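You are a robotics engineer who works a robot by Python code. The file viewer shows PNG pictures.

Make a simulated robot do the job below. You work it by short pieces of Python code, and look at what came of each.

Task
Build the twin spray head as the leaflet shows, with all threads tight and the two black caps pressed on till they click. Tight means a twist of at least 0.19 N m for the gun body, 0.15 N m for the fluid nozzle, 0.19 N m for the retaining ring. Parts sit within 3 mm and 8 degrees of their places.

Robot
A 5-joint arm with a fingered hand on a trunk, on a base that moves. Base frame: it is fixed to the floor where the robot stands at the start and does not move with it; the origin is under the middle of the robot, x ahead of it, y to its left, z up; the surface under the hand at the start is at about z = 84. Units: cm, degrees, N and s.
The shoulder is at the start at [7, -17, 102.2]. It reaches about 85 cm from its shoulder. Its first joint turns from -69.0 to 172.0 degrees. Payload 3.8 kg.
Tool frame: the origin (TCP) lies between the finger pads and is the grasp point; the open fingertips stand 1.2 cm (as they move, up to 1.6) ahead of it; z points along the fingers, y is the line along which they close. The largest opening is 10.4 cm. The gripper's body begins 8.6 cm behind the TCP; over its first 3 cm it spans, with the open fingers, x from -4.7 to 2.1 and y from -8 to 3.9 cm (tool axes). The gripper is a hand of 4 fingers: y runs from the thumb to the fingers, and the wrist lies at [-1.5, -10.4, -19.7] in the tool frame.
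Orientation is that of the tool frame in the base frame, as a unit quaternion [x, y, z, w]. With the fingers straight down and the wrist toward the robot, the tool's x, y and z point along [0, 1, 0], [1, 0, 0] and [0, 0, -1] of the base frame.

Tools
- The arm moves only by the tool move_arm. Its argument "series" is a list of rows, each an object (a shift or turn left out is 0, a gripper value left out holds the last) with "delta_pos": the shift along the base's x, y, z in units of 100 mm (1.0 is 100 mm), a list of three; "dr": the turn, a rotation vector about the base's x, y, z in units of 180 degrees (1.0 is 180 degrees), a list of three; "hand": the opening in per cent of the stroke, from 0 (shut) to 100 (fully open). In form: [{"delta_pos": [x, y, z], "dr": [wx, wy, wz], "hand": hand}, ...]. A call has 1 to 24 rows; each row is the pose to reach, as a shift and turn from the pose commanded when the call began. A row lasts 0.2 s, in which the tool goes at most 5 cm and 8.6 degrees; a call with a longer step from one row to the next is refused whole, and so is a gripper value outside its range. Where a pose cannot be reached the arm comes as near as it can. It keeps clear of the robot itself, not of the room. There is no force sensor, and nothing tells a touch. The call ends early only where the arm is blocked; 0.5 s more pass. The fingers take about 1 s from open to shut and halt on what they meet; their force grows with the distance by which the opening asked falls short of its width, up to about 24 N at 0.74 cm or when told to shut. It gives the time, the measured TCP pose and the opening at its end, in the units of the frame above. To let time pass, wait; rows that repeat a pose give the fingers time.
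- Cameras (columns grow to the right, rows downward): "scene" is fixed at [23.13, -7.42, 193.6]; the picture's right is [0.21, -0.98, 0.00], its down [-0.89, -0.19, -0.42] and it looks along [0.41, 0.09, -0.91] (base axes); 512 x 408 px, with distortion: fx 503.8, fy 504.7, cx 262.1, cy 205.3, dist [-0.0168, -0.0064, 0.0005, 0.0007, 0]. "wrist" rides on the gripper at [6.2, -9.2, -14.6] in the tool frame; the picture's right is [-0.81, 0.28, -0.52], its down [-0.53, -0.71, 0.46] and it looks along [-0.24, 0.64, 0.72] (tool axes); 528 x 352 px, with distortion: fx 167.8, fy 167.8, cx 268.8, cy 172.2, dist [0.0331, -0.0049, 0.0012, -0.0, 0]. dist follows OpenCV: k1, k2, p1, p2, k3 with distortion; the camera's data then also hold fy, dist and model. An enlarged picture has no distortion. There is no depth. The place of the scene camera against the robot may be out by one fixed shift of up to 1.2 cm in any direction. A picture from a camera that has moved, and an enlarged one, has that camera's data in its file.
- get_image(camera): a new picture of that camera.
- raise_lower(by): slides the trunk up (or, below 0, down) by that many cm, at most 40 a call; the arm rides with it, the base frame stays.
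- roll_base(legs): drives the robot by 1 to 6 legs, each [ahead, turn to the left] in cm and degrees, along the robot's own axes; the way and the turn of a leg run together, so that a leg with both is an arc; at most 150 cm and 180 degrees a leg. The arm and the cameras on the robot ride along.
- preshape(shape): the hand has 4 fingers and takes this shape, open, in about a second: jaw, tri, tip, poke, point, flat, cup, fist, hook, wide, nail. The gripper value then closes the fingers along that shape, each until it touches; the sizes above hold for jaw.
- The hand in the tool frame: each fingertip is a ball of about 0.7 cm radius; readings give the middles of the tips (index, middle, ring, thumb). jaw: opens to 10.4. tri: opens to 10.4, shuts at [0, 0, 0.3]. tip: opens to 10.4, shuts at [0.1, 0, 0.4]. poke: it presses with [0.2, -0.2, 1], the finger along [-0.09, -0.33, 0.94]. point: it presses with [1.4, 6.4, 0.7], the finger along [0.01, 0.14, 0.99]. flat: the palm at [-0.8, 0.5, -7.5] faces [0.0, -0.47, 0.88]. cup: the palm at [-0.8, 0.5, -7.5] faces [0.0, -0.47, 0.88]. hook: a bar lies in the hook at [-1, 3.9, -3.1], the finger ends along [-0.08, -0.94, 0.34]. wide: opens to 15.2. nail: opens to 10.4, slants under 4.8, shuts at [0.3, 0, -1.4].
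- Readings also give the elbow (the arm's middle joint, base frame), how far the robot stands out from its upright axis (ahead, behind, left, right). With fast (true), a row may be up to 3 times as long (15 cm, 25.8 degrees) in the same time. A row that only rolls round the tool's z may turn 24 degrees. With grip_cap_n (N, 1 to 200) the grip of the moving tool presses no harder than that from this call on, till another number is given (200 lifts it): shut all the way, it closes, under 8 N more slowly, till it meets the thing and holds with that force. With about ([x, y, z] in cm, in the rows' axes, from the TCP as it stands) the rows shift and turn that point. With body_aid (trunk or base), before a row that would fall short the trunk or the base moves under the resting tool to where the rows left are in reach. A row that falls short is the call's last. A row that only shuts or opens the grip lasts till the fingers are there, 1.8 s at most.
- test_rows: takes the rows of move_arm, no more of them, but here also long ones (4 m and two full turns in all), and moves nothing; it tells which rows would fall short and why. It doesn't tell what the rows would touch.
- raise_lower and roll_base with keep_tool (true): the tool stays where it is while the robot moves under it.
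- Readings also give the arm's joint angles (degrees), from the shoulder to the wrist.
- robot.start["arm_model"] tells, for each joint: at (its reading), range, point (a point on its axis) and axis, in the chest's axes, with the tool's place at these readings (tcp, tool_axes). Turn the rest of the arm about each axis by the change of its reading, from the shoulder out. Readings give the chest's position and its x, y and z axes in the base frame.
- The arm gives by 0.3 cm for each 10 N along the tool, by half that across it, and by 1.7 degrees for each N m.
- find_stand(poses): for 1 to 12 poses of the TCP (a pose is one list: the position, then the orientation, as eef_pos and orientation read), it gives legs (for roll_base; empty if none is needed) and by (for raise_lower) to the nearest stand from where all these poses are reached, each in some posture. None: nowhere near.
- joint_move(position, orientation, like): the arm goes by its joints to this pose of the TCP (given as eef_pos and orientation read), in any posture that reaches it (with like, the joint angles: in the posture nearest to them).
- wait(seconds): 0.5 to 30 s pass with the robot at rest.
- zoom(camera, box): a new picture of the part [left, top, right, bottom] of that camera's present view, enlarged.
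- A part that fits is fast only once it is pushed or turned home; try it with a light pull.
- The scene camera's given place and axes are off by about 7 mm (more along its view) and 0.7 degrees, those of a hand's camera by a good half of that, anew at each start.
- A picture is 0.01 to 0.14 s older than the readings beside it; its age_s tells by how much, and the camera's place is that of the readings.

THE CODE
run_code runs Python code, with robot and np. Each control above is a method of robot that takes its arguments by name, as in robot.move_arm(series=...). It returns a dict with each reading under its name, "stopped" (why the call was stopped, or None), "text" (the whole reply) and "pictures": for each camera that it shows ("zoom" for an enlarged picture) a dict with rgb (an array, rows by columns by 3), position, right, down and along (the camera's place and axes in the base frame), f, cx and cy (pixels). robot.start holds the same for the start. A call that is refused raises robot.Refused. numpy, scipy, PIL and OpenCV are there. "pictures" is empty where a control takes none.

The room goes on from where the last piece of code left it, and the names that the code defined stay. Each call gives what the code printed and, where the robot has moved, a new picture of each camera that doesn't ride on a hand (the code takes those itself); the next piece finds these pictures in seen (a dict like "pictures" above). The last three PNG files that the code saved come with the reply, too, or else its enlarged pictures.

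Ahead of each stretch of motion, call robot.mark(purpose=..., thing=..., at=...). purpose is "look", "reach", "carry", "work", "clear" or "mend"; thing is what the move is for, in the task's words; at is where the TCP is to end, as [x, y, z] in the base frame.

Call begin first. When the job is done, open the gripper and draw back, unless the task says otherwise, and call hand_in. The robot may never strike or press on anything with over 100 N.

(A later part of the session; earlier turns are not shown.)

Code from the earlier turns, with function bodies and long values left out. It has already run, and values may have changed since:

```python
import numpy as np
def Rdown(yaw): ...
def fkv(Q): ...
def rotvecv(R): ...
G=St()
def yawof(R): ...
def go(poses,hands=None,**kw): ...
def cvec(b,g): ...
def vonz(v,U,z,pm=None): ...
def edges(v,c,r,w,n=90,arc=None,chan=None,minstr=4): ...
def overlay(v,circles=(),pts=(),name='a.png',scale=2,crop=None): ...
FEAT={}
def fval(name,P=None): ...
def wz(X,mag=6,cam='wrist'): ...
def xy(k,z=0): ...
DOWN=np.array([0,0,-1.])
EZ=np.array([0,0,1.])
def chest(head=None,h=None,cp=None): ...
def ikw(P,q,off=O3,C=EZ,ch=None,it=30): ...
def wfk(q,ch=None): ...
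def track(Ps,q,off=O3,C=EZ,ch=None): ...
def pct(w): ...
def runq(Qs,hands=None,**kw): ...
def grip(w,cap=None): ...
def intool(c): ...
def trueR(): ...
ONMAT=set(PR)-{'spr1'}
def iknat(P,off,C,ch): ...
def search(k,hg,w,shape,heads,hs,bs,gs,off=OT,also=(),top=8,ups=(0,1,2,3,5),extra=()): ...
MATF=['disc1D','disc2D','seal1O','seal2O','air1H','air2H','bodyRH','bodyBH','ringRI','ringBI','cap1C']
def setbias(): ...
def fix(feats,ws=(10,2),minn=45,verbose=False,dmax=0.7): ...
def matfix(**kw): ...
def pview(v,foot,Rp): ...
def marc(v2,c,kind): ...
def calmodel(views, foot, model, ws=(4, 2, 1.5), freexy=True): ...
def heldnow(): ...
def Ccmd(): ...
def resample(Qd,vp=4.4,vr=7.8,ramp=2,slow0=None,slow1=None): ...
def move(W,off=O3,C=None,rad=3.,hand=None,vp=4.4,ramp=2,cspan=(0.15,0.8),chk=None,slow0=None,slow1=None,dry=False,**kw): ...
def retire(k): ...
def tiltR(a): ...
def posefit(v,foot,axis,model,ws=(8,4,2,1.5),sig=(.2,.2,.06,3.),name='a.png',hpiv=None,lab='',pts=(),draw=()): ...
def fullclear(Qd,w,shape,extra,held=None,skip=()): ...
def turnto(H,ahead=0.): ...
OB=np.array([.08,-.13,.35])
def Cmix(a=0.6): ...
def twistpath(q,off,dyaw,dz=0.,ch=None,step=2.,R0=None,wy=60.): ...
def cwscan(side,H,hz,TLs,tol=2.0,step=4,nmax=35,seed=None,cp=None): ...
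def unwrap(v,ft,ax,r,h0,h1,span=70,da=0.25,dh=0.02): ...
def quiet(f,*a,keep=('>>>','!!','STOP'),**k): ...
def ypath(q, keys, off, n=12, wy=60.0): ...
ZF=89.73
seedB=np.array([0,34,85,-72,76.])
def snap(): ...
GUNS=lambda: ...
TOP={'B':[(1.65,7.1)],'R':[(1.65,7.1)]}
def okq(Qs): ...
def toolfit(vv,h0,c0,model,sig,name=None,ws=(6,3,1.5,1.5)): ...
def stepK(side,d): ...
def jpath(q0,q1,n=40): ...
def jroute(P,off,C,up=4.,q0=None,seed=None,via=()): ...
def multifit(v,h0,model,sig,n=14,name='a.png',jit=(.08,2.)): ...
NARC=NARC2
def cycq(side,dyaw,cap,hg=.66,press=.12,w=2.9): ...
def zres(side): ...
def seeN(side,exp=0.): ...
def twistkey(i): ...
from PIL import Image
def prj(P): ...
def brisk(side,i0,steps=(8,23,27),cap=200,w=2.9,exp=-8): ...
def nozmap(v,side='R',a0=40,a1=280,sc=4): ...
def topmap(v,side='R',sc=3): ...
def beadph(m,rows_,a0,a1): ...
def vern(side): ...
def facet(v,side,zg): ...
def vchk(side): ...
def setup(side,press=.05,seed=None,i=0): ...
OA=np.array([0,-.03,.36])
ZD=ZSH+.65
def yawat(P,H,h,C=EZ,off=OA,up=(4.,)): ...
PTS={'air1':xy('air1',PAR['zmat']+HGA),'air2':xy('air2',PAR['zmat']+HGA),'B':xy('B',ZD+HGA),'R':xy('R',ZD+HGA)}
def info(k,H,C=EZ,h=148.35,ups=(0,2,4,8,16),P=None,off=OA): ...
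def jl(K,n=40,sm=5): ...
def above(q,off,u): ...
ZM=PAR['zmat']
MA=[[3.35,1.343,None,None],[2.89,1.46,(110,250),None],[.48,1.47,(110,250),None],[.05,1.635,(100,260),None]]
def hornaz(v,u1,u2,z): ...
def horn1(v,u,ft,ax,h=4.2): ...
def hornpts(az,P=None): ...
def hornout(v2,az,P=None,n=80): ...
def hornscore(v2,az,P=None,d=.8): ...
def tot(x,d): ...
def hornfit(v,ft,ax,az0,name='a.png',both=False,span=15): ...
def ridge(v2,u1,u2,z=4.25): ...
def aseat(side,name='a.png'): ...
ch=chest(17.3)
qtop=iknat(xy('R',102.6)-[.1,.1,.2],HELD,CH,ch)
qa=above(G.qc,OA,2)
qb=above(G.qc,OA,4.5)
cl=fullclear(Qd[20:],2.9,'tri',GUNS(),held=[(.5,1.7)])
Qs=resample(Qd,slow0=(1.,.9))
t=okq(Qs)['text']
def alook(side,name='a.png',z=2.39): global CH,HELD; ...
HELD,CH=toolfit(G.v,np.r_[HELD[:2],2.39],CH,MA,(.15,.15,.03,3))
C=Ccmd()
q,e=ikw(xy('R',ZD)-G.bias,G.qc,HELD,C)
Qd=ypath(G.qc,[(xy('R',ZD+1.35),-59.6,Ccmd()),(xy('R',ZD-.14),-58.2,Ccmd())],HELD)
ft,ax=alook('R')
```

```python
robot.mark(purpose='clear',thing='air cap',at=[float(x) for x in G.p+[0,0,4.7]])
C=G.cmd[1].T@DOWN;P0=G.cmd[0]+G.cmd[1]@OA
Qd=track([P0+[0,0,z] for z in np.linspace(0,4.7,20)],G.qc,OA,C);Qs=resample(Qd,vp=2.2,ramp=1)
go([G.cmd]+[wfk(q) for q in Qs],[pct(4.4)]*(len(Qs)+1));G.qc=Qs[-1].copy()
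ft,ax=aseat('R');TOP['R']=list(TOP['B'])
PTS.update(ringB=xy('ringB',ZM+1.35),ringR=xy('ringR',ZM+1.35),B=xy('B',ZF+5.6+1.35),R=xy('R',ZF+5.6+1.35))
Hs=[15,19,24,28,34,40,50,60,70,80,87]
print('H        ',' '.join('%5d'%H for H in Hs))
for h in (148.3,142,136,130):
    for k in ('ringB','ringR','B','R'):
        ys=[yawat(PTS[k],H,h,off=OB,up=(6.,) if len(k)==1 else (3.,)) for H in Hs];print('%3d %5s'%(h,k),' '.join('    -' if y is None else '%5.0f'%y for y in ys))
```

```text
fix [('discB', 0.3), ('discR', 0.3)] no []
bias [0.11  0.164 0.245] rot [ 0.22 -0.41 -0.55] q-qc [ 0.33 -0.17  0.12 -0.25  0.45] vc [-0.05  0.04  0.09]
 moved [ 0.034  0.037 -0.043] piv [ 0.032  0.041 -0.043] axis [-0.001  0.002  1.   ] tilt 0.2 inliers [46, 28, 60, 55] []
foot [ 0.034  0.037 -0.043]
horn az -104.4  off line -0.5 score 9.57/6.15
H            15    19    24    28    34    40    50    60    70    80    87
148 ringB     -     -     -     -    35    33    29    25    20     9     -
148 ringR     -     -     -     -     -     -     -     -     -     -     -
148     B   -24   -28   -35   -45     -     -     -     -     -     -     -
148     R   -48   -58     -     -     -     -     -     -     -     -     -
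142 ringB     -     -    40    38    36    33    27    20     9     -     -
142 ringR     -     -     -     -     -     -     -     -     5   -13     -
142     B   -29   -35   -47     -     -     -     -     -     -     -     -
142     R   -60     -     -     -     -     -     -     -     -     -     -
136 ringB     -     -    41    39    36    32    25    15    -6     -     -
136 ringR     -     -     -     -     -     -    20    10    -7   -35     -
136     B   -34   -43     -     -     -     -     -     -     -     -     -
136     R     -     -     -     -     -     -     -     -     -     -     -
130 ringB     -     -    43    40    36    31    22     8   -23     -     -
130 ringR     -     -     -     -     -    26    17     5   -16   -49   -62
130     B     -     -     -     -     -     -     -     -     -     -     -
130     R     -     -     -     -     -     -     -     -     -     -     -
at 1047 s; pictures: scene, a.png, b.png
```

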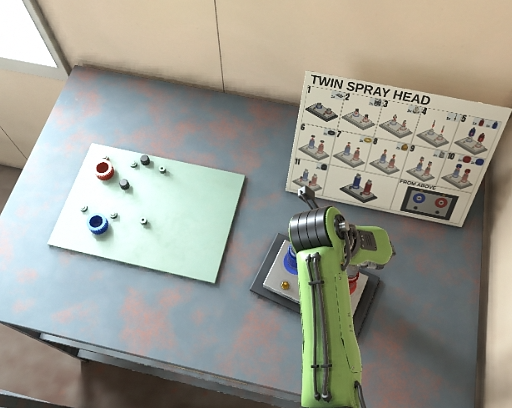

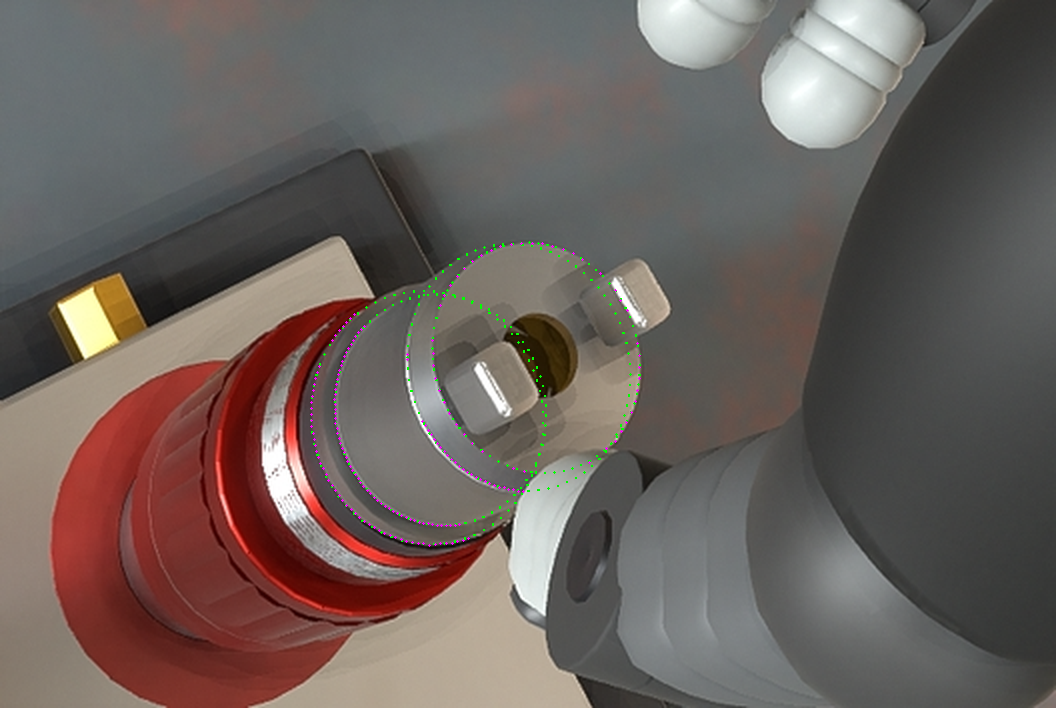

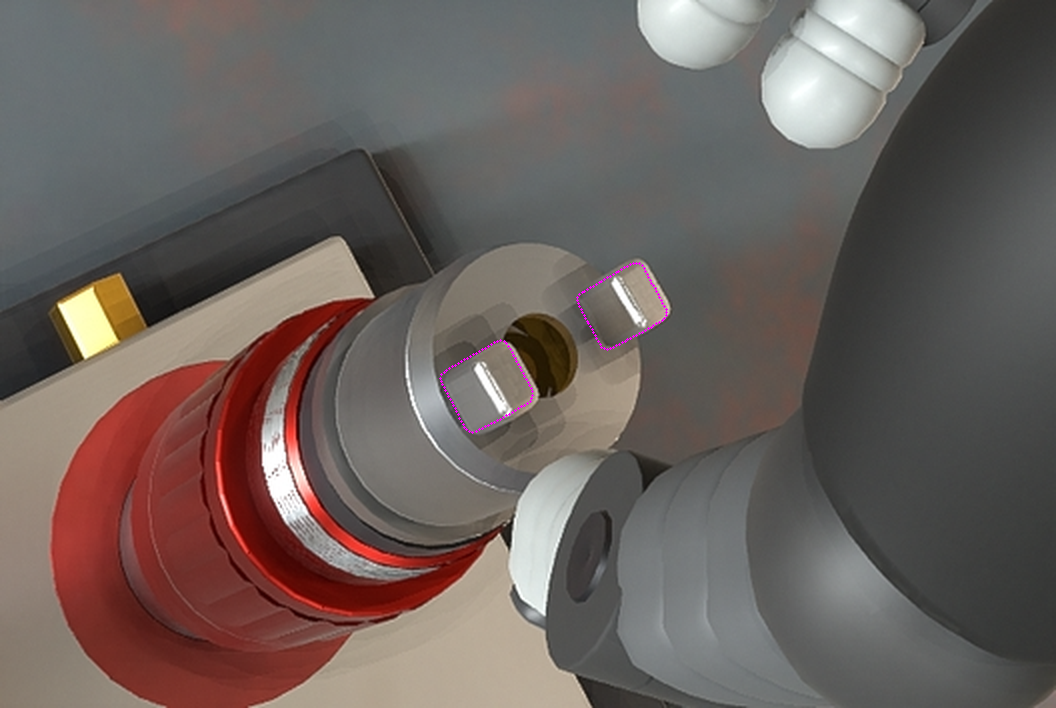

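```python
TLs=[(b,g) for b in(0,.5,1,1.5,2,2.5,3) for g in(-3,0,3,6)]
for side,Hs,sd in(('B',(27.5,28,28.5,29),seedB),('R',(18.8,19.2,19.6,20),np.array([5,36,86,-80,76.]))):
    for H in Hs:
        for zz in(97.1,96.3):
            r=cwscan(side,H,148.2-zz-.35+.2,TLs,2.3,4,seed=sd)
            print(side,H,zz,[(int(a),tuple(float(x) for x in b),c,float(d)) for a,b,c,d,e in r[:3]],r[0][4] if r else '')
o=search('ringB',1.35,6.2,'tri',[40,45,50,55],[148.2],[0,2],[0,3],off=OB)
```

```text
B 27.5 97.1 [(20, (3.0, 0.0), -58, 2.3), (16, (2.5, 0.0), -55, 2.2), (16, (2.5, -3.0), -60, 2.2)] [  4.  34.  85. -86.  85.]
B 27.5 96.3 [(16, (3.0, 0.0), -56, 2.1), (16, (3.0, -3.0), -60, 2.2), (16, (3.0, 3.0), -50, 2.2)] [  3.  34.  84. -83.  83.]
B 28 97.1 [(72, (3.0, 3.0), -55, 2.3), (68, (3.0, 0.0), -61, 2.1), (68, (3.0, -3.0), -65, 2.2)] [  4.  34.  84. -86.  80.]
B 28 96.3 [(20, (3.0, 0.0), -58, 2.1), (20, (3.0, -3.0), -62, 2.2), (20, (3.0, 3.0), -52, 2.2)] [  3.  34.  84. -84.  85.]
B 28.5 97.1 [(68, (2.5, 0.0), -61, 2.0), (68, (2.5, -3.0), -65, 2.1), (68, (2.5, 3.0), -55, 2.2)] [  3.  35.  85. -87.  88.]
B 28.5 96.3 [(68, (3.0, 0.0), -61, 2.2), (68, (3.0, -3.0), -65, 2.0), (68, (3.0, 3.0), -55, 2.1)] [  3.  34.  83. -86.  88.]
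B 29 97.1 [(68, (2.0, 0.0), -61, 2.1), (68, (2.0, -3.0), -65, 2.1), (68, (2.0, 3.0), -55, 2.2)] [  2.  35.  85. -87.  88.]
B 29 96.3 [(68, (2.5, 0.0), -61, 2.2), (68, (2.5, -3.0), -65, 2.0), (68, (2.5, 3.0), -55, 2.1)] [  3.  35.  83. -86.  88.]
R 18.8 97.1 [(24, (3.0, 0.0), -73, 2.3), (20, (3.0, -3.0), -77, 2.1), (20, (3.0, 3.0), -67, 2.2)] [  8.  34.  78. -86.  87.]
R 18.8 96.3 [(16, (2.5, 0.0), -67, 2.2), (16, (2.5, -3.0), -72, 2.3), (12, (1.0, 0.0), -60, 2.2)] [  6.  34.  78. -81.  83.]
R 19.2 97.1 [(84, (3.0, 3.0), -70, 2.2), (80, (3.0, 0.0), -76, 2.0), (80, (3.0, -3.0), -80, 2.0)] [  9.  35.  77. -86.  82.]
R 19.2 96.3 [(24, (3.0, 0.0), -73, 2.2), (24, (3.0, -3.0), -77, 2.3), (20, (3.0, 3.0), -66, 2.2)] [  8.  34.  77. -84.  87.]
R 19.6 97.1 [(84, (2.5, 3.0), -69, 2.2), (84, (3.0, 6.0), -64, 2.2), (80, (2.5, 0.0), -75, 2.0)] [  8.  35.  78. -86.  83.]
R 19.6 96.3 [(80, (3.0, 0.0), -75, 1.9), (80, (3.0, -3.0), -79, 2.0), (80, (3.0, 3.0), -69, 2.1)] [  8.  34.  76. -85.  89.]
R 20 97.1 [(84, (2.0, 3.0), -68, 2.3), (84, (2.5, 6.0), -64, 2.3), (80, (2.0, 0.0), -74, 2.1)] [  7.  35.  78. -85.  83.]
R 20 96.3 [(80, (2.5, 0.0), -74, 2.0), (80, (2.5, -3.0), -79, 2.0), (80, (2.5, 3.0), -68, 2.2)] [  7.  35.  77. -85.  89.]
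0.74 pegB 55 148.2 0 0 27 [] [ 14.  17.  56. -38.  28.]
0.78 pegB 55 148.2 2 0 25 [] [ 16.  17.  55. -40.  29.]
0.64 pegB 50 148.2 0 0 29 [] [ 19.  13.  52. -36.  20.]
0.65 pegB 50 148.2 2 0 28 [] [ 20.  13.  51. -38.  21.]
0.57 pegB 45 148.2 0 0 31 [] [ 23.   8.  47. -34.  13.]
0.55 pegB 45 148.2 2 0 31 [] [ 24.   8.  46. -36.  13.]
0.5 pegB 40 148.2 0 0 33 [] [ 27.   4.  41. -31.   6.]
0.53 pegB 55 148.2 0 3 32 [] [ 15.  17.  56. -38.  23.]
at 1047 s; pictures: none, as the robot has not moved
```

```python
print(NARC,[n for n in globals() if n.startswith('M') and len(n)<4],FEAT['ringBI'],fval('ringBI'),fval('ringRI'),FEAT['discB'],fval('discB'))
```

```text
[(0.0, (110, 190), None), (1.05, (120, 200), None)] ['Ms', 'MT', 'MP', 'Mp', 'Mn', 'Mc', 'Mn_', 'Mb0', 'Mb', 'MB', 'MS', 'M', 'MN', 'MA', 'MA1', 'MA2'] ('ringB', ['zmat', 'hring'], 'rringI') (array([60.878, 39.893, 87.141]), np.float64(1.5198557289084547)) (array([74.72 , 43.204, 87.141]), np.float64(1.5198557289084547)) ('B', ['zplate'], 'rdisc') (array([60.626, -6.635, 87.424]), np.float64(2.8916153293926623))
at 1047 s; pictures: none, as the robot has not moved
```

```python
for side,Hs,sd in(('B',(28.2,28.7,29.2),seedB),('R',(19.3,19.7,20.2),np.array([5,36,86,-80,76.]))):
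  for H in Hs:
    ch=chest(H)
    for t in((2,0),(2.6,0),(3.2,0),(2,3),(2.6,3),(3.2,3)):
        s=''
        for zz in(97.2,96.5):
            q,e=ikw(xy(side,zz)-[.1,.12,.25],sd,OB,cvec(*t),ch)
            if e>.01: s+=' | none';continue
            Qd,res=twistpath(q,OB,-90,ch=ch,step=2);k=np.argmax((res>3.0)|(Qd[:,2]<22)) or len(res)
            s+=' | yaw %.0f range %d midres %.1f qend %s'%(yawof(wfk(q,ch)[1]),2*(k-1),res[:25].max(),Qd[k-1].round())
        print(side,H,t,s)
o=search('ringB',1.35,5.9,'tri',[50,55,60],[148.2],[2.6],[0,3],off=OB)
```

```text
B 28.2 (2, 0)  | yaw -58 range 78 midres 2.5 qend [  34.   28.   41. -109.  141.] | yaw -55 range 82 midres 2.8 qend [  35.   28.   36. -106.  142.]
B 28.2 (2.6, 0)  | yaw -62 range 70 midres 1.9 qend [  31.   28.   46. -109.  139.] | yaw -59 range 76 midres 2.2 qend [  33.   28.   40. -107.  141.]
B 28.2 (3.2, 0)  | yaw -67 range 62 midres 1.3 qend [  29.   29.   50. -109.  136.] | yaw -63 range 68 midres 1.6 qend [  31.   28.   45. -107.  138.]
B 28.2 (2, 3)  | yaw -52 range 80 midres 2.7 qend [  35.   29.   39. -108.  136.] | yaw -50 range 30 midres 3.0 qend [ 11.  32.  75. -96.  98.]
B 28.2 (2.6, 3)  | yaw -56 range 72 midres 2.1 qend [  32.   29.   45. -109.  133.] | yaw -53 range 78 midres 2.4 qend [  34.   28.   38. -106.  135.]
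B 28.2 (3.2, 3)  | yaw -60 range 66 midres 1.5 qend [  30.   29.   47. -109.  132.] | yaw -57 range 70 midres 1.8 qend [  31.   28.   44. -107.  133.]
B 28.7 (2, 0)  | yaw -61 range 72 midres 2.0 qend [  32.   29.   44. -109.  139.] | yaw -58 range 76 midres 2.3 qend [  33.   28.   41. -107.  140.]
B 28.7 (2.6, 0)  | yaw -66 range 64 midres 1.4 qend [  29.   29.   48. -109.  137.] | yaw -62 range 68 midres 1.7 qend [  30.   29.   46. -108.  138.]
B 28.7 (3.2, 0)  | yaw -71 range 54 midres 1.6 qend [  27.   29.   52. -109.  134.] | yaw -67 range 60 midres 1.1 qend [  28.   29.   49. -108.  135.]
B 28.7 (2, 3)  | yaw -55 range 74 midres 2.1 qend [  32.   29.   43. -109.  134.] | yaw -52 range 80 midres 2.5 qend [  35.   29.   36. -106.  136.]
B 28.7 (2.6, 3)  | yaw -59 range 66 midres 1.6 qend [  30.   29.   47. -109.  131.] | yaw -56 range 72 midres 1.9 qend [  32.   29.   42. -107.  133.]
B 28.7 (3.2, 3)  | yaw -65 range 58 midres 1.1 qend [  28.   29.   50. -109.  129.] | yaw -61 range 64 midres 1.3 qend [  30.   29.   46. -107.  131.]
B 29.2 (2, 0)  | yaw -65 range 64 midres 1.4 qend [  29.   29.   49. -109.  136.] | yaw -61 range 70 midres 1.8 qend [  31.   29.   44. -108.  138.]
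B 29.2 (2.6, 0)  | yaw -70 range 56 midres 1.5 qend [  27.   29.   51. -109.  135.] | yaw -66 range 62 midres 1.2 qend [  29.   29.   48. -108.  136.]
B 29.2 (3.2, 0)  | yaw -79 range 44 midres 3.5 qend [  25.   30.   54. -109.  132.] | yaw -73 range 52 midres 2.1 qend [  27.   29.   51. -108.  134.]
B 29.2 (2, 3)  | yaw -59 range 68 midres 1.6 qend [  31.   29.   45. -109.  132.] | yaw -55 range 72 midres 2.0 qend [  31.   29.   42. -107.  133.]
B 29.2 (2.6, 3)  | yaw -64 range 60 midres 1.0 qend [  29.   30.   49. -109.  130.] | yaw -60 range 64 midres 1.4 qend [  29.   29.   47. -107.  130.]
B 29.2 (3.2, 3)  | yaw -71 range 48 midres 2.7 qend [  26.   30.   53. -109.  127.] | yaw -66 range 56 midres 1.6 qend [  28.   29.   49. -107.  129.]
R 19.3 (2, 0)  | yaw -72 range 76 midres 2.5 qend [  42.   30.   25. -100.  140.] | yaw -69 range 78 midres 2.8 qend [ 42.  30.  23. -98. 140.]
R 19.3 (2.6, 0)  | yaw -76 range 72 midres 1.9 qend [  42.   30.   25. -100.  140.] | yaw -73 range 74 midres 2.2 qend [ 42.  30.  24. -98. 140.]
R 19.3 (3.2, 0)  | yaw -81 range 68 midres 1.3 qend [ 43.  30.  23. -99. 141.] | yaw -77 range 70 midres 1.6 qend [ 43.  30.  23. -98. 140.]
R 19.3 (2, 3)  | yaw -66 range 78 midres 2.7 qend [ 43.  30.  23. -99. 135.] | yaw -63 range 30 midres 3.1 qend [ 16.  33.  66. -94.  99.]
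R 19.3 (2.6, 3)  | yaw -70 range 74 midres 2.1 qend [ 43.  30.  23. -99. 135.] | yaw -67 range 76 midres 2.5 qend [ 43.  30.  22. -97. 134.]
R 19.3 (3.2, 3)  | yaw -74 range 70 midres 1.5 qend [ 44.  30.  22. -99. 135.] | yaw -71 range 70 midres 1.9 qend [ 41.  30.  26. -98. 133.]
R 19.7 (2, 0)  | yaw -74 range 74 midres 2.1 qend [ 43.  30.  23. -99. 141.] | yaw -72 range 76 midres 2.4 qend [ 43.  30.  22. -98. 140.]
R 19.7 (2.6, 0)  | yaw -79 range 68 midres 1.5 qend [  42.   30.   26. -100.  140.] | yaw -76 range 70 midres 1.8 qend [ 41.  30.  25. -99. 139.]
R 19.7 (3.2, 0)  | yaw -85 range 62 midres 0.9 qend [  41.   30.   26. -100.  140.] | yaw -81 range 66 midres 1.2 qend [ 42.  30.  23. -98. 140.]
R 19.7 (2, 3)  | yaw -68 range 74 midres 2.3 qend [  42.   30.   25. -100.  134.] | yaw -66 range 76 midres 2.6 qend [ 42.  30.  24. -98. 134.]
R 19.7 (2.6, 3)  | yaw -73 range 70 midres 1.7 qend [  42.   31.   25. -100.  134.] | yaw -70 range 72 midres 2.0 qend [ 42.  30.  24. -98. 133.]
R 19.7 (3.2, 3)  | yaw -78 range 66 midres 1.1 qend [ 43.  31.  22. -99. 135.] | yaw -74 range 68 midres 1.4 qend [ 42.  30.  23. -97. 134.]
R 20.2 (2, 0)  | yaw -78 range 70 midres 1.5 qend [ 43.  31.  22. -99. 141.] | yaw -75 range 72 midres 1.9 qend [ 42.  30.  22. -98. 140.]
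R 20.2 (2.6, 0)  | yaw -84 range 64 midres 0.9 qend [ 43.  31.  23. -99. 140.] | yaw -80 range 66 midres 1.3 qend [ 41.  30.  24. -98. 139.]
R 20.2 (3.2, 0)  | yaw -92 range 56 midres 2.1 qend [ 43.  31.  22. -99. 140.] | yaw -86 range 60 midres 1.2 qend [ 42.  30.  23. -98. 139.]
R 20.2 (2, 3)  | yaw -72 range 70 midres 1.7 qend [  41.   31.   25. -100.  134.] | yaw -69 range 72 midres 2.1 qend [ 41.  31.  25. -98. 133.]
R 20.2 (2.6, 3)  | yaw -77 range 66 midres 1.1 qend [ 43.  31.  23. -99. 134.] | yaw -73 range 68 midres 1.5 qend [ 42.  31.  24. -98. 133.]
R 20.2 (3.2, 3)  | yaw -84 range 58 midres 1.5 qend [  41.   31.   25. -100.  133.] | yaw -79 range 62 midres 0.9 qend [ 42.  31.  24. -98. 133.]
1.04 pegB 60 148.2 2.6 0 22 [] [ 12.  21.  59. -43.  39.]
0.88 pegB 55 148.2 2.6 0 25 [] [ 16.  17.  55. -41.  30.]
0.75 pegB 50 148.2 2.6 0 28 [] [ 20.  13.  51. -39.  21.]
0.78 pegB 60 148.2 2.6 3 27 [] [ 12.  21.  58. -43.  33.]
0.64 pegB 55 148.2 2.6 3 30 [] [ 16.  17.  55. -41.  24.]
0.54 pegB 50 148.2 2.6 3 33 [] [ 21.  12.  50. -39.  15.]
at 1047 s; pictures: none, as the robot has not moved
```

```python
HGR=1.35;CR=cvec(2.2,0)
robot.mark(purpose='reach',thing='retaining ring',at=[float(x) for x in PTS['ringB']+[0,0,.35]])
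turnto(55);G.bias=np.array([0,.2,.2])
qg=iknat(PTS['ringB']-G.bias,OB,CR,chest());qc1=above(qg,OB,3.0);qc2=above(qg,OB,6)
print(qg.round(),yawof(wfk(qg)[1]),qc1.round(),(wfk(qc1)[1].T@DOWN).round(3))
Qd=jl([G.qc,qc2,qc1]);cl=fullclear(Qd,6.,'tri',GUNS());print(cl)
Qs=resample(Qd);t=okq(Qs)['text'];print(len(Qs),t[:30])
assert t.startswith('every') and min([c[0] for c in cl.values()]+[9])>.6
runq(Qs,[pct(6.)]*len(Qs));matfix(verbose=True,minn=50)
VR=[wz(xy('ringB',ZM+1.4),4.2)];overlay(VR[0],[(xy('ringB',ZM+2.44),1.52)],name='a.png')
VR.append(wz(xy('ringR',ZM+1.4),6));overlay(VR[1],[(xy('ringR',ZM+2.44),1.52)],name='b.png')
```

```text
base [  1.08  16.64 148.2 ] 55.21 t 1049.8 q-qc [ 0.53 -0.27 -0.08 -0.45  0.25]
[ 15.  17.  55. -40.  30.] 25.099218730345846 [ 13.  18.  65. -47.  31.] [0.013 0.03  0.999]
{'ringB': (1.49, 0.99), 'pegB': (2.75, 0.99), 'pegA': (3.02, 0.99), 'table': (3.86, 0.99)}
11 every row is in reach
fingerti
  ringBI [0.15 0.04] 0.008 86 0.17 ok
fix [('ringBI', 0.2)] no []
bias [-0.046  0.233  0.32 ] rot [ 0.16  0.21 -0.31] q-qc [ 0.48 -0.16 -0.1  -0.4   0.13] vc [-0.09 -0.04 -0.07]
at 1052 s; pictures: scene, a.png, b.png
```

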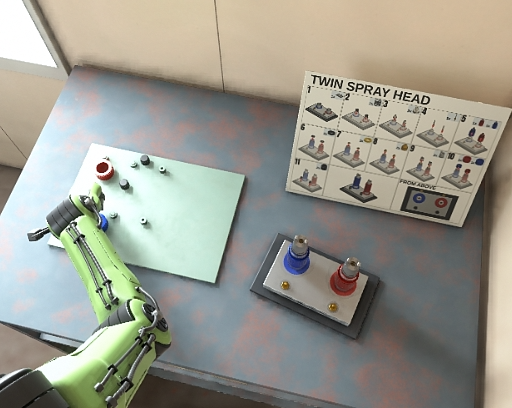

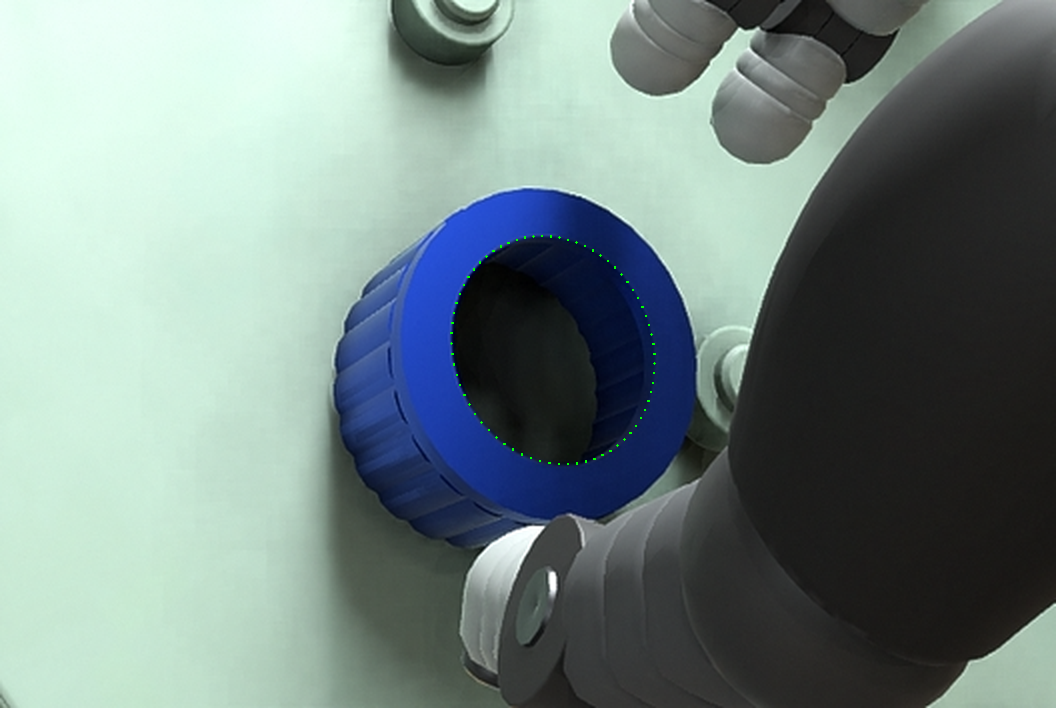

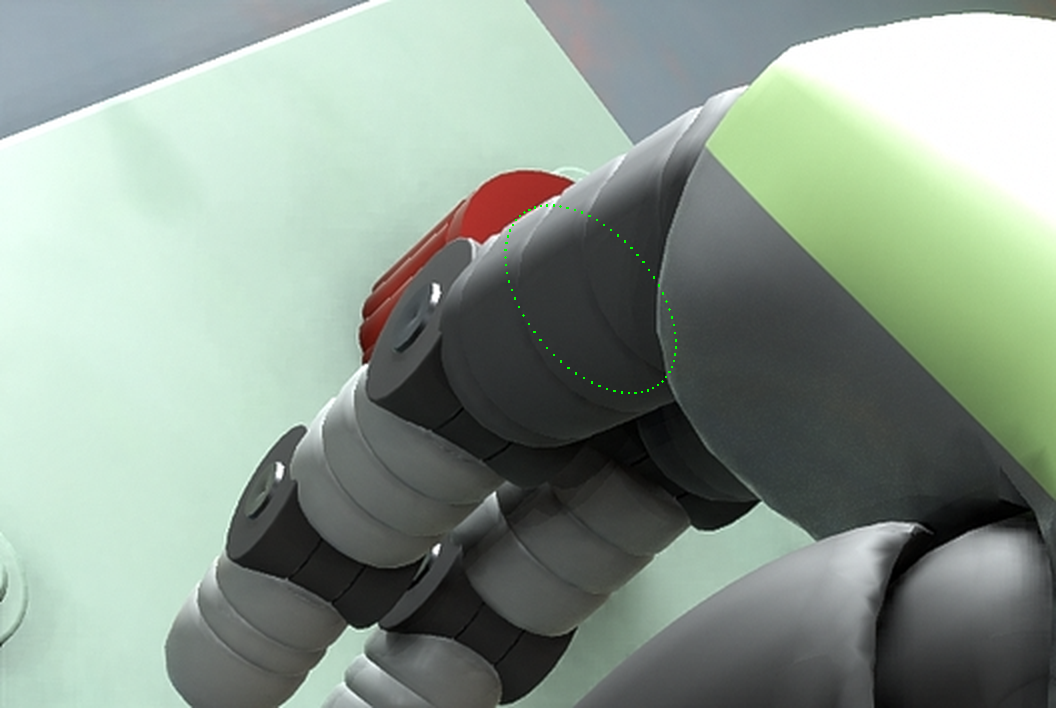

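```python
MR=[[2.44,1.52,None,None],[2.44,2.22,None,None],[.1,2.3,(105,255),None]]
f1,MR1=calmodel([VR[0]],xy('ringB',ZM),MR,ws=(6,3,1.5));print(f1-xy('ringB',ZM),MR1)
overlay(VR[0],[(f1+[0,0,m[0]],m[1]) for m in MR1],name='a.png')
v2=pview(VR[0],f1,np.eye(3));c=np.array([0,0,MR1[2][0]]);E=edges(v2,c,MR1[2][1],4,140,marc(v2,c,(115,245)));X=vonz(v2,E,c[2]);a=np.arctan2(X[:,1],X[:,0]);d=np.hypot(X[:,0],X[:,1]);d=d-np.median(d)
print([(N,round(abs(np.mean(np.clip(d,-.08,.08)*np.exp(1j*N*a))),3)) for N in range(14,30)])
A,Hh,im=unwrap(VR[0],f1,EZ,2.3,-.1,2.6);print(A[0],A[-1],im.shape);Image.fromarray(np.clip(im*1.6,0,255).astype('uint8')).resize((1056,300)).save('b.png')
```

```text
[-0.005  0.003  0.   ] [[np.float64(2.445), np.float64(1.52), None, None], [np.float64(2.436), np.float64(2.209), None, None], [np.float64(0.091), np.float64(2.241), (105, 255), None]]
[(14, np.float64(0.002)), (15, np.float64(0.002)), (16, np.float64(0.003)), (17, np.float64(0.002)), (18, np.float64(0.001)), (19, np.float64(0.003)), (20, np.float64(0.004)), (21, np.float64(0.003)), (22, np.float64(0.005)), (23, np.float64(0.008)), (24, np.float64(0.008)), (25, np.float64(0.005)), (26, np.float64(0.003)), (27, np.float64(0.001)), (28, np.float64(0.002)), (29, np.float64(0.003))]
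97.13170030232692 236.88170030232692 (135, 560, 3)
at 1052 s; pictures: a.png, b.png
```

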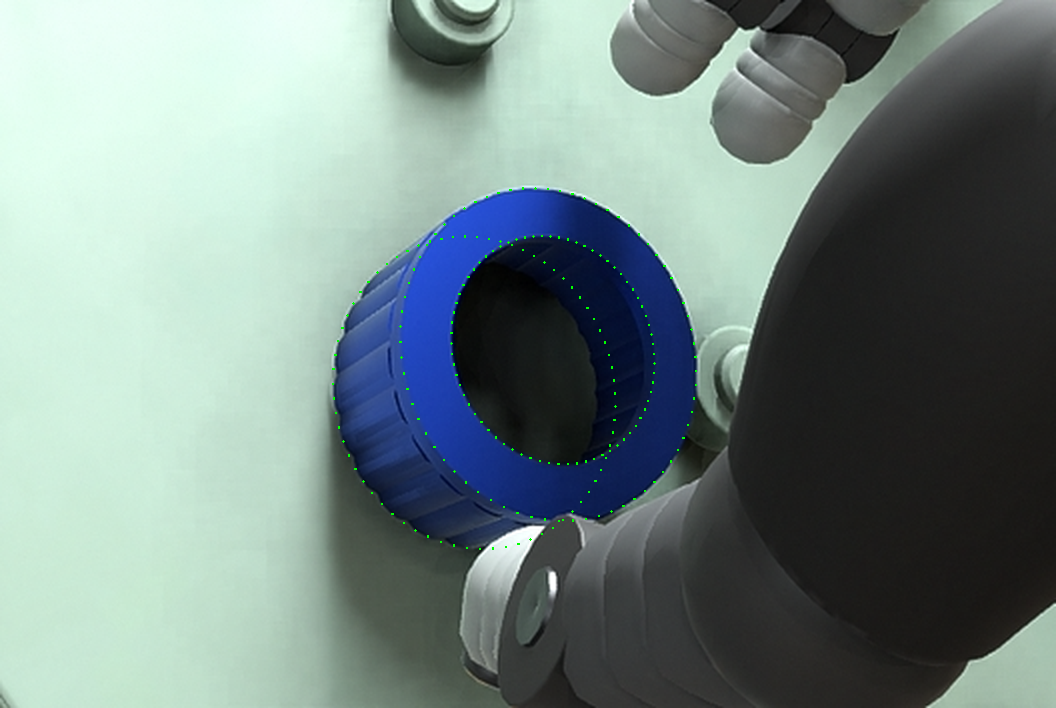

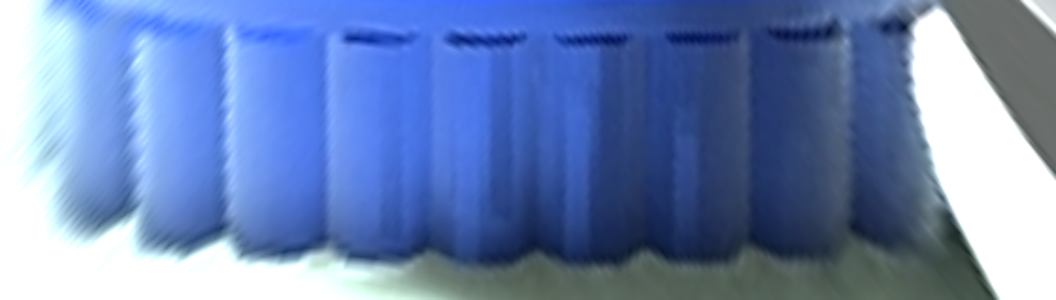

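```python
MR=[[2.445,1.52,None,None],[2.436,2.209,None,None],[.09,2.241,(105,255),None]]
Pg=f1+[0,0,HGR];G.bias=np.array([-.03,.22,.28])
qg=iknat(Pg-G.bias,OB,CR,chest());yg=yawof(wfk(qg)[1])
Qd=ypath(G.qc,[(Pg,yg,CR)],OB);print(Qd[-1]-qg,yg,fullclear(Qd,6,'tri',GUNS()))
runq(resample(Qd,vp=2.2,ramp=1));grip(0,7)
setbias();v=wz(f1+[0,0,1.4],4.2);G.v=v;HELD,CH=multifit(v,intool(f1),MR,(.2,.2,.03,1.5),jit=(.15,2.));ft,ax=heldnow();print(HELD,CH,ft-f1,ax)
```

```text
[-0.     0.     0.001 -0.     0.   ] 25.08676196119476 {'ringB': (0.62, 0.92), 'table': (0.75, 0.92), 'pegB': (0.98, 0.92), 'pegA': (1.51, 0.85)}
opening 3.94 [[0.9, 2.77, 0.32], [-0.91, 2.6, 0.41], [-2.46, -0.72, -5.82], [-0.07, -2.89, 0.21]]
bias [0.009 0.147 0.326] rot [ 0.12  0.16 -0.31] q-qc [ 0.22 -0.11 -0.02 -0.26  0.23] vc [0. 0. 0.]
[(np.int64(103), array([0.1 , 0.11]), array([-0.008,  0.04 ])), (np.int64(101), array([0.1 , 0.09]), array([-0.007,  0.037])), (np.int64(100), array([0.1 , 0.08]), array([-0.009,  0.035])), (np.int64(100), array([0.1 , 0.08]), array([-0.008,  0.036]))]
[0.103 0.08  1.7  ] [-0.009  0.036  0.999] [0.168 0.018 0.04 ] [0.001 0.007 1.   ]
at 1055 s; pictures: scene, a.png
```

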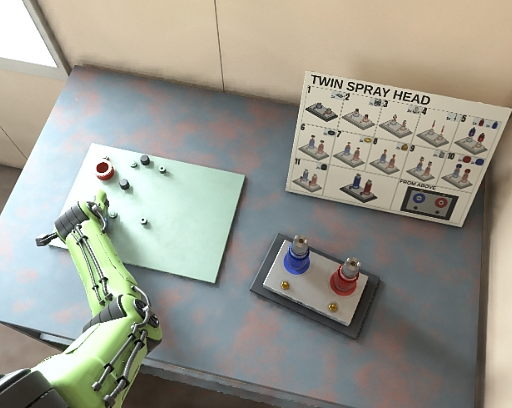

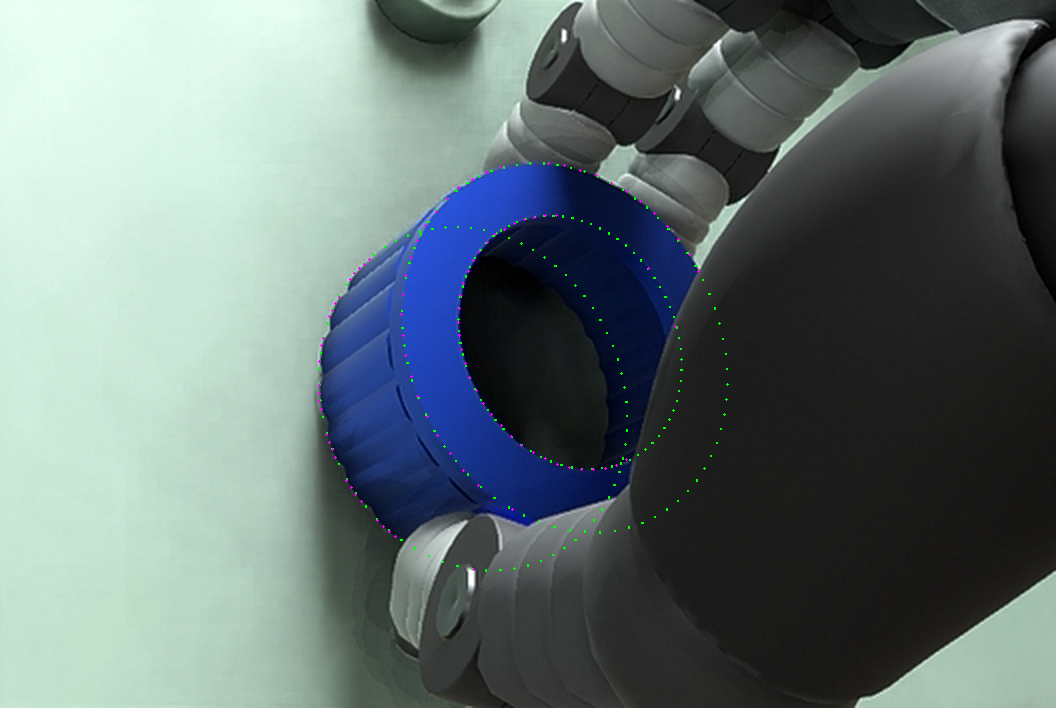

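```python
retire('ringB');ONMAT.discard('ringB');MATF.remove('ringBI')
def column(side,H,z0,z1,seed,C,off,bias,n=14):
    ch=chest(H);q,e=ikw(xy(side,z0)-bias,seed,off,C,ch);y0=yawof(wfk(q,ch)[1]);out=[]
    cp,cR=ch;wt=np.array([50,50,50,20,20,1.5]);Q=q[None].copy();y=y0
    for z in np.linspace(z0,z1,n):
        Pt=cR.T@(xy(side,z)-bias-cp)
        Rt=cR.T@(Rdown(y)@tiltR(C).T)
        for k in range(25):
            p_,R_,J,_=fkv(Q);o=R_[0]@off;Jp=J[0,:3]+np.cross(J[0,3:].T,o).T
            er=rotvecv((Rt@R_[0].T)[None])[0];zt=np.cross(R_[0]@C,DOWN);e=np.r_[Pt-p_[0]-o,zt[:2],er[2]]*wt;Jw=np.r_[Jp,J[0,3:]]*wt[:,None]
            Q=Q+np.clip(np.degrees(np.linalg.solve(Jw.T@Jw+1e-2*np.eye(5),Jw.T@e)),-5,5)
        R=wfk(Q[0],ch)[1];y=yawof(R);out.append((z,y,np.degrees(np.linalg.norm(np.cross(R@C,DOWN))),Q[0].copy()))
    return out
col=column('B',28.2,95.8,102.2,seedB,CH,HELD,np.array([.1,.12,.25]))
for z,y,t,q in col: print('%.1f yaw %.1f tilt %.2f'%(z,y,t),q.round())
```

```text
95.8 yaw -58.6 tilt 0.00 [  2.  35.  86. -85.  87.]
96.3 yaw -60.1 tilt 0.06 [  2.  35.  87. -87.  88.]
96.8 yaw -61.9 tilt 0.07 [  3.  35.  87. -89.  89.]
97.3 yaw -63.9 tilt 0.08 [  3.  35.  87. -91.  90.]
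97.8 yaw -65.9 tilt 0.09 [  4.  35.  88. -93.  91.]
98.3 yaw -67.9 tilt 0.09 [  5.  35.  88. -95.  93.]
98.8 yaw -70.1 tilt 0.10 [  5.  35.  88. -97.  94.]
99.2 yaw -72.2 tilt 0.11 [  6.  35.  88. -99.  95.]
99.7 yaw -74.5 tilt 0.13 [   7.   35.   88. -101.   97.]
100.2 yaw -76.8 tilt 0.15 [   8.   35.   88. -103.   98.]
100.7 yaw -79.3 tilt 0.17 [   9.   35.   88. -104.  100.]
101.2 yaw -81.8 tilt 0.20 [  10.   35.   87. -106.  101.]
101.7 yaw -84.4 tilt 0.24 [  11.   35.   87. -108.  103.]
102.2 yaw -87.0 tilt 0.30 [  12.   35.   87. -110.  104.]
at 1055 s; pictures: none, as the robot has not moved
```

```python
def rlook(side,name='a.png',z=None,model=None,zs=.03):
    global HELD,CH
    fix(['discB','discR']);ft,ax=heldnow();G.v=wz(ft+ax*1.6,4.2)
    HELD,CH=toolfit(G.v,np.r_[HELD[:2],HELD[2] if z is None else z],CH,model or MR,(.15,.15,zs,2),name=name);ft,ax=heldnow();print('HELD',HELD.round(3),CH.round(3),'foot',(ft-xy(side,0)).round(3),'top off',(ft+ax*2.3-xy(side,0))[:2].round(3),ax.round(3),'yaw %.1f'%yawof(trueR()),G.st['opening']);return ft,ax
qtop=col[-1][3];qa=above(G.qc,OB,1.5);qb=above(G.qc,OB,4.5)
Qd=jl([G.qc,qa,qb,qtop]);cl=fullclear(Qd[12:],4.5,'tri',GUNS(),held=[(1.2,2.5)]);print(cl)
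Qs=resample(Qd,slow0=(.8,.9));t=okq(Qs)['text'];print(len(Qs),t[:30]);assert t.startswith('every')
robot.mark(purpose='carry',thing='retaining ring',at=[float(x) for x in xy('B',97.5)])
runq(Qs);print(G.st['opening']);turnto(28.3)
ft,ax=rlook('B')
```

```text
{'pegA': (1.22, 0.0), 'table': (1.36, 0.0), 'pegB': (2.48, 0.0)}
16 every row is in reach
fingerti
3.86
base [  1.05   16.63  148.199] 28.03 t 1060.5 q-qc [ 0.53 -0.16 -0.04 -0.45  0.24]
fix [('discB', 0.2), ('discR', 0.1)] no []
bias [0.116 0.131 0.362] rot [ 0.26 -0.1  -0.58] q-qc [ 0.53 -0.16 -0.04 -0.45  0.24] vc [-0.02  0.06  0.  ]
HELD [0.176 0.022 1.693] [0.018 0.033 0.999] foot [  0.002  -0.14  102.323] top off [-0.062 -0.149] [-0.028 -0.004  1.   ] yaw -87.7 3.82
at 1061 s; pictures: scene, a.png
```

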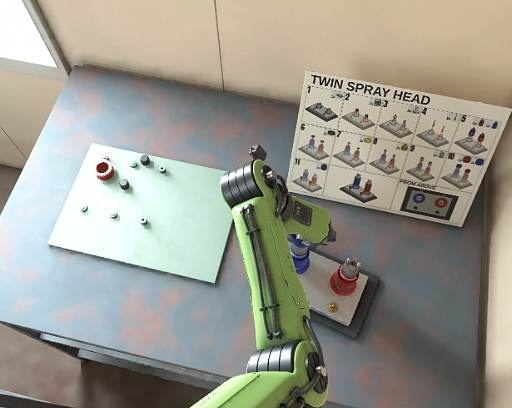

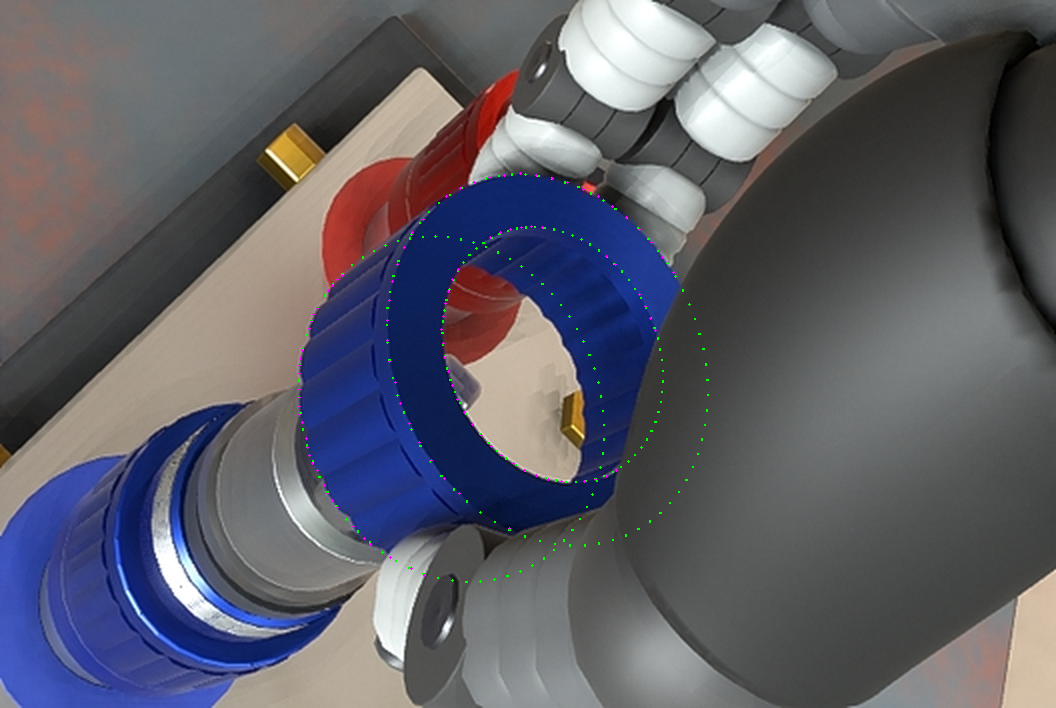

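```python
def natyaw(side,z,C,off=None,seed=None):
    off=HELD if off is None else off
    q,e=ikw(xy(side,z)-G.bias,seed if seed is not None else (seedB if side=='B' else np.array([5,36,86,-80,76.])),off,C)
    return yawof(wfk(q)[1]) if e<.01 else None
def descend(side,zs,C,yaws=None,vp=1.5,dxy=(0,0)):
    ys=[natyaw(side,z,C) for z in zs] if yaws is None else yaws
    Qd=ypath(G.qc,[(xy(side,z)+[dxy[0],dxy[1],0],y,C) for z,y in zip(zs,ys)],HELD);R=wfk(Qd[-1])[1]
    print('yaws',np.round(ys,1),'end tilt %.2f'%np.degrees(np.linalg.norm(np.cross(R@C,DOWN))));return runq(resample(Qd,vp=vp,ramp=1))
C=Cmix(.8);print(C,[natyaw('B',z,C) for z in(101,99.2,98,97,96)])
descend('B',[100.8,99.15],C);ft,ax=rlook('B')
```

```text
[0.014 0.029 0.999] [np.float64(-73.47119525536984), np.float64(-65.6350640377093), np.float64(-60.877282534443864), np.float64(-57.131230146008), np.float64(-53.56830239305792)]
yaws [-72.5 -65.4] end tilt 0.00
fix [('discB', 0.3)] no ['discR']
bias [-0.003  0.203  0.234] rot [ 0.2   0.15 -0.5 ] q-qc [ 0.42 -0.29  0.01 -0.58  0.2 ] vc [-0.09 -0.09 -0.01]
HELD [0.189 0.022 1.695] [0.012 0.033 0.999] foot [-0.111  0.081 99.02 ] top off [-0.103  0.083] [0.003 0.001 1.   ] yaw -65.9 3.83
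at 1062 s; pictures: scene, a.png
```

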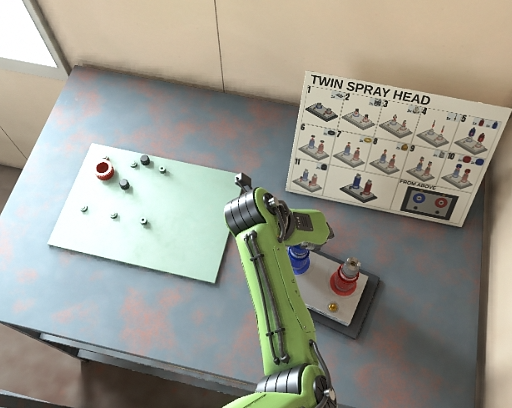

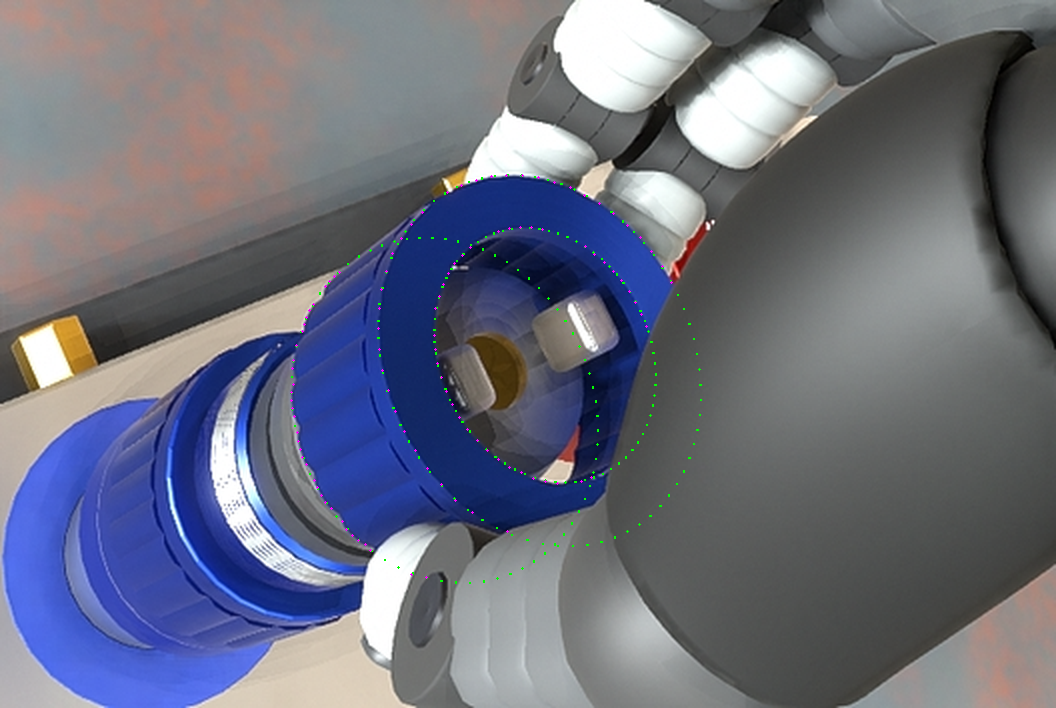

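```python
C=Cmix(.8);y=natyaw('B',96.6,C);print(y)
descend('B',[98.6,97.95],C,yaws=[-62,y-1],vp=.8);ft,ax=rlook('B')
```

```text
-56.711699224996416
yaws [-62.  -57.7] end tilt 0.62
fix [('discB', 0.2)] no ['discR']
bias [0.015 0.147 0.343] rot [ 0.16  0.16 -0.7 ] q-qc [ 0.43 -0.21  0.18 -0.86  0.36] vc [ 0.09  0.12 -0.05]
HELD [0.186 0.003 1.695] [0.016 0.03  0.999] foot [ 0.002 -0.036 98.06 ] top off [-0.009 -0.02 ] [-0.005  0.007  1.   ] yaw -58.4 3.82
at 1063 s; pictures: scene, a.png
```

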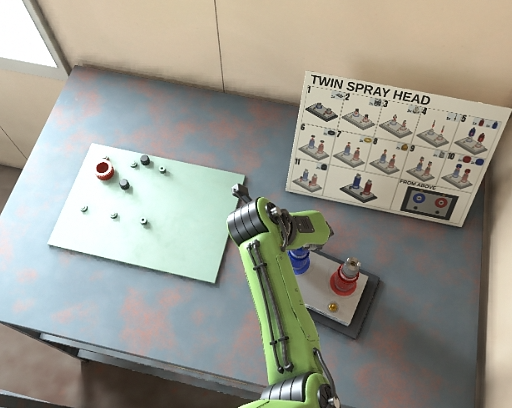

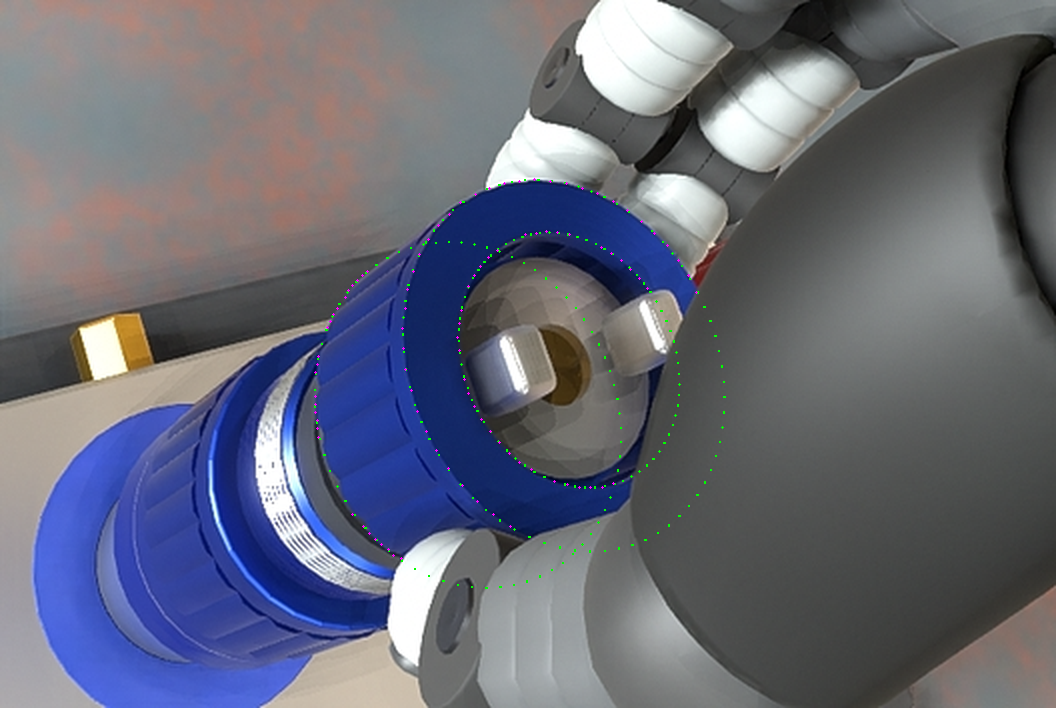

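```python
C=Cmix(.6);G.bias=G.bias*.7+.3*np.array([0,.17,.3])
descend('B',[96.9,95.85],C,yaws=[-57.5,-56.5],vp=.9);ft,ax=rlook('B',zs=.1)
def capaz(side,name='b.png',az0=None,span=15):
    v=wz(xy(side,ZD+3.2),6);f0=xy(side,ZD-.08)
    ft,ax=quiet(posefit,v,f0,EZ,[MA[0],MA[1],[3.35,.494,None,None]],sig=(.05,.05,.02,.3),name=None,ws=(5,2.5,1.5));print('  cap',(ft+ax*3-f0)[:2].round(3),end=' ')
    return hornfit(v,ft,ax,G.pax+180 if az0 is None else az0,name=name,span=span)
capaz('B')
```

```text
yaws [-57.5 -56.5] end tilt 0.82
fix [('discB', 0.2)] no ['discR']
bias [0.136 0.183 0.393] rot [ 0.23  0.06 -0.37] q-qc [ 0.44 -0.16  0.23 -0.79  0.01] vc [-0.12 -0.06  0.02]
HELD [0.154 0.014 1.7  ] [0.013 0.032 0.999] foot [ 0.103  0.008 95.908] top off [ 0.107 -0.012] [ 0.002 -0.009  1.   ] yaw -56.8 3.82
  cap [0.1   0.068] horn az 74.1  off line -2.0 score 5.12/2.96
at 1064 s; pictures: scene, a.png, b.png
```

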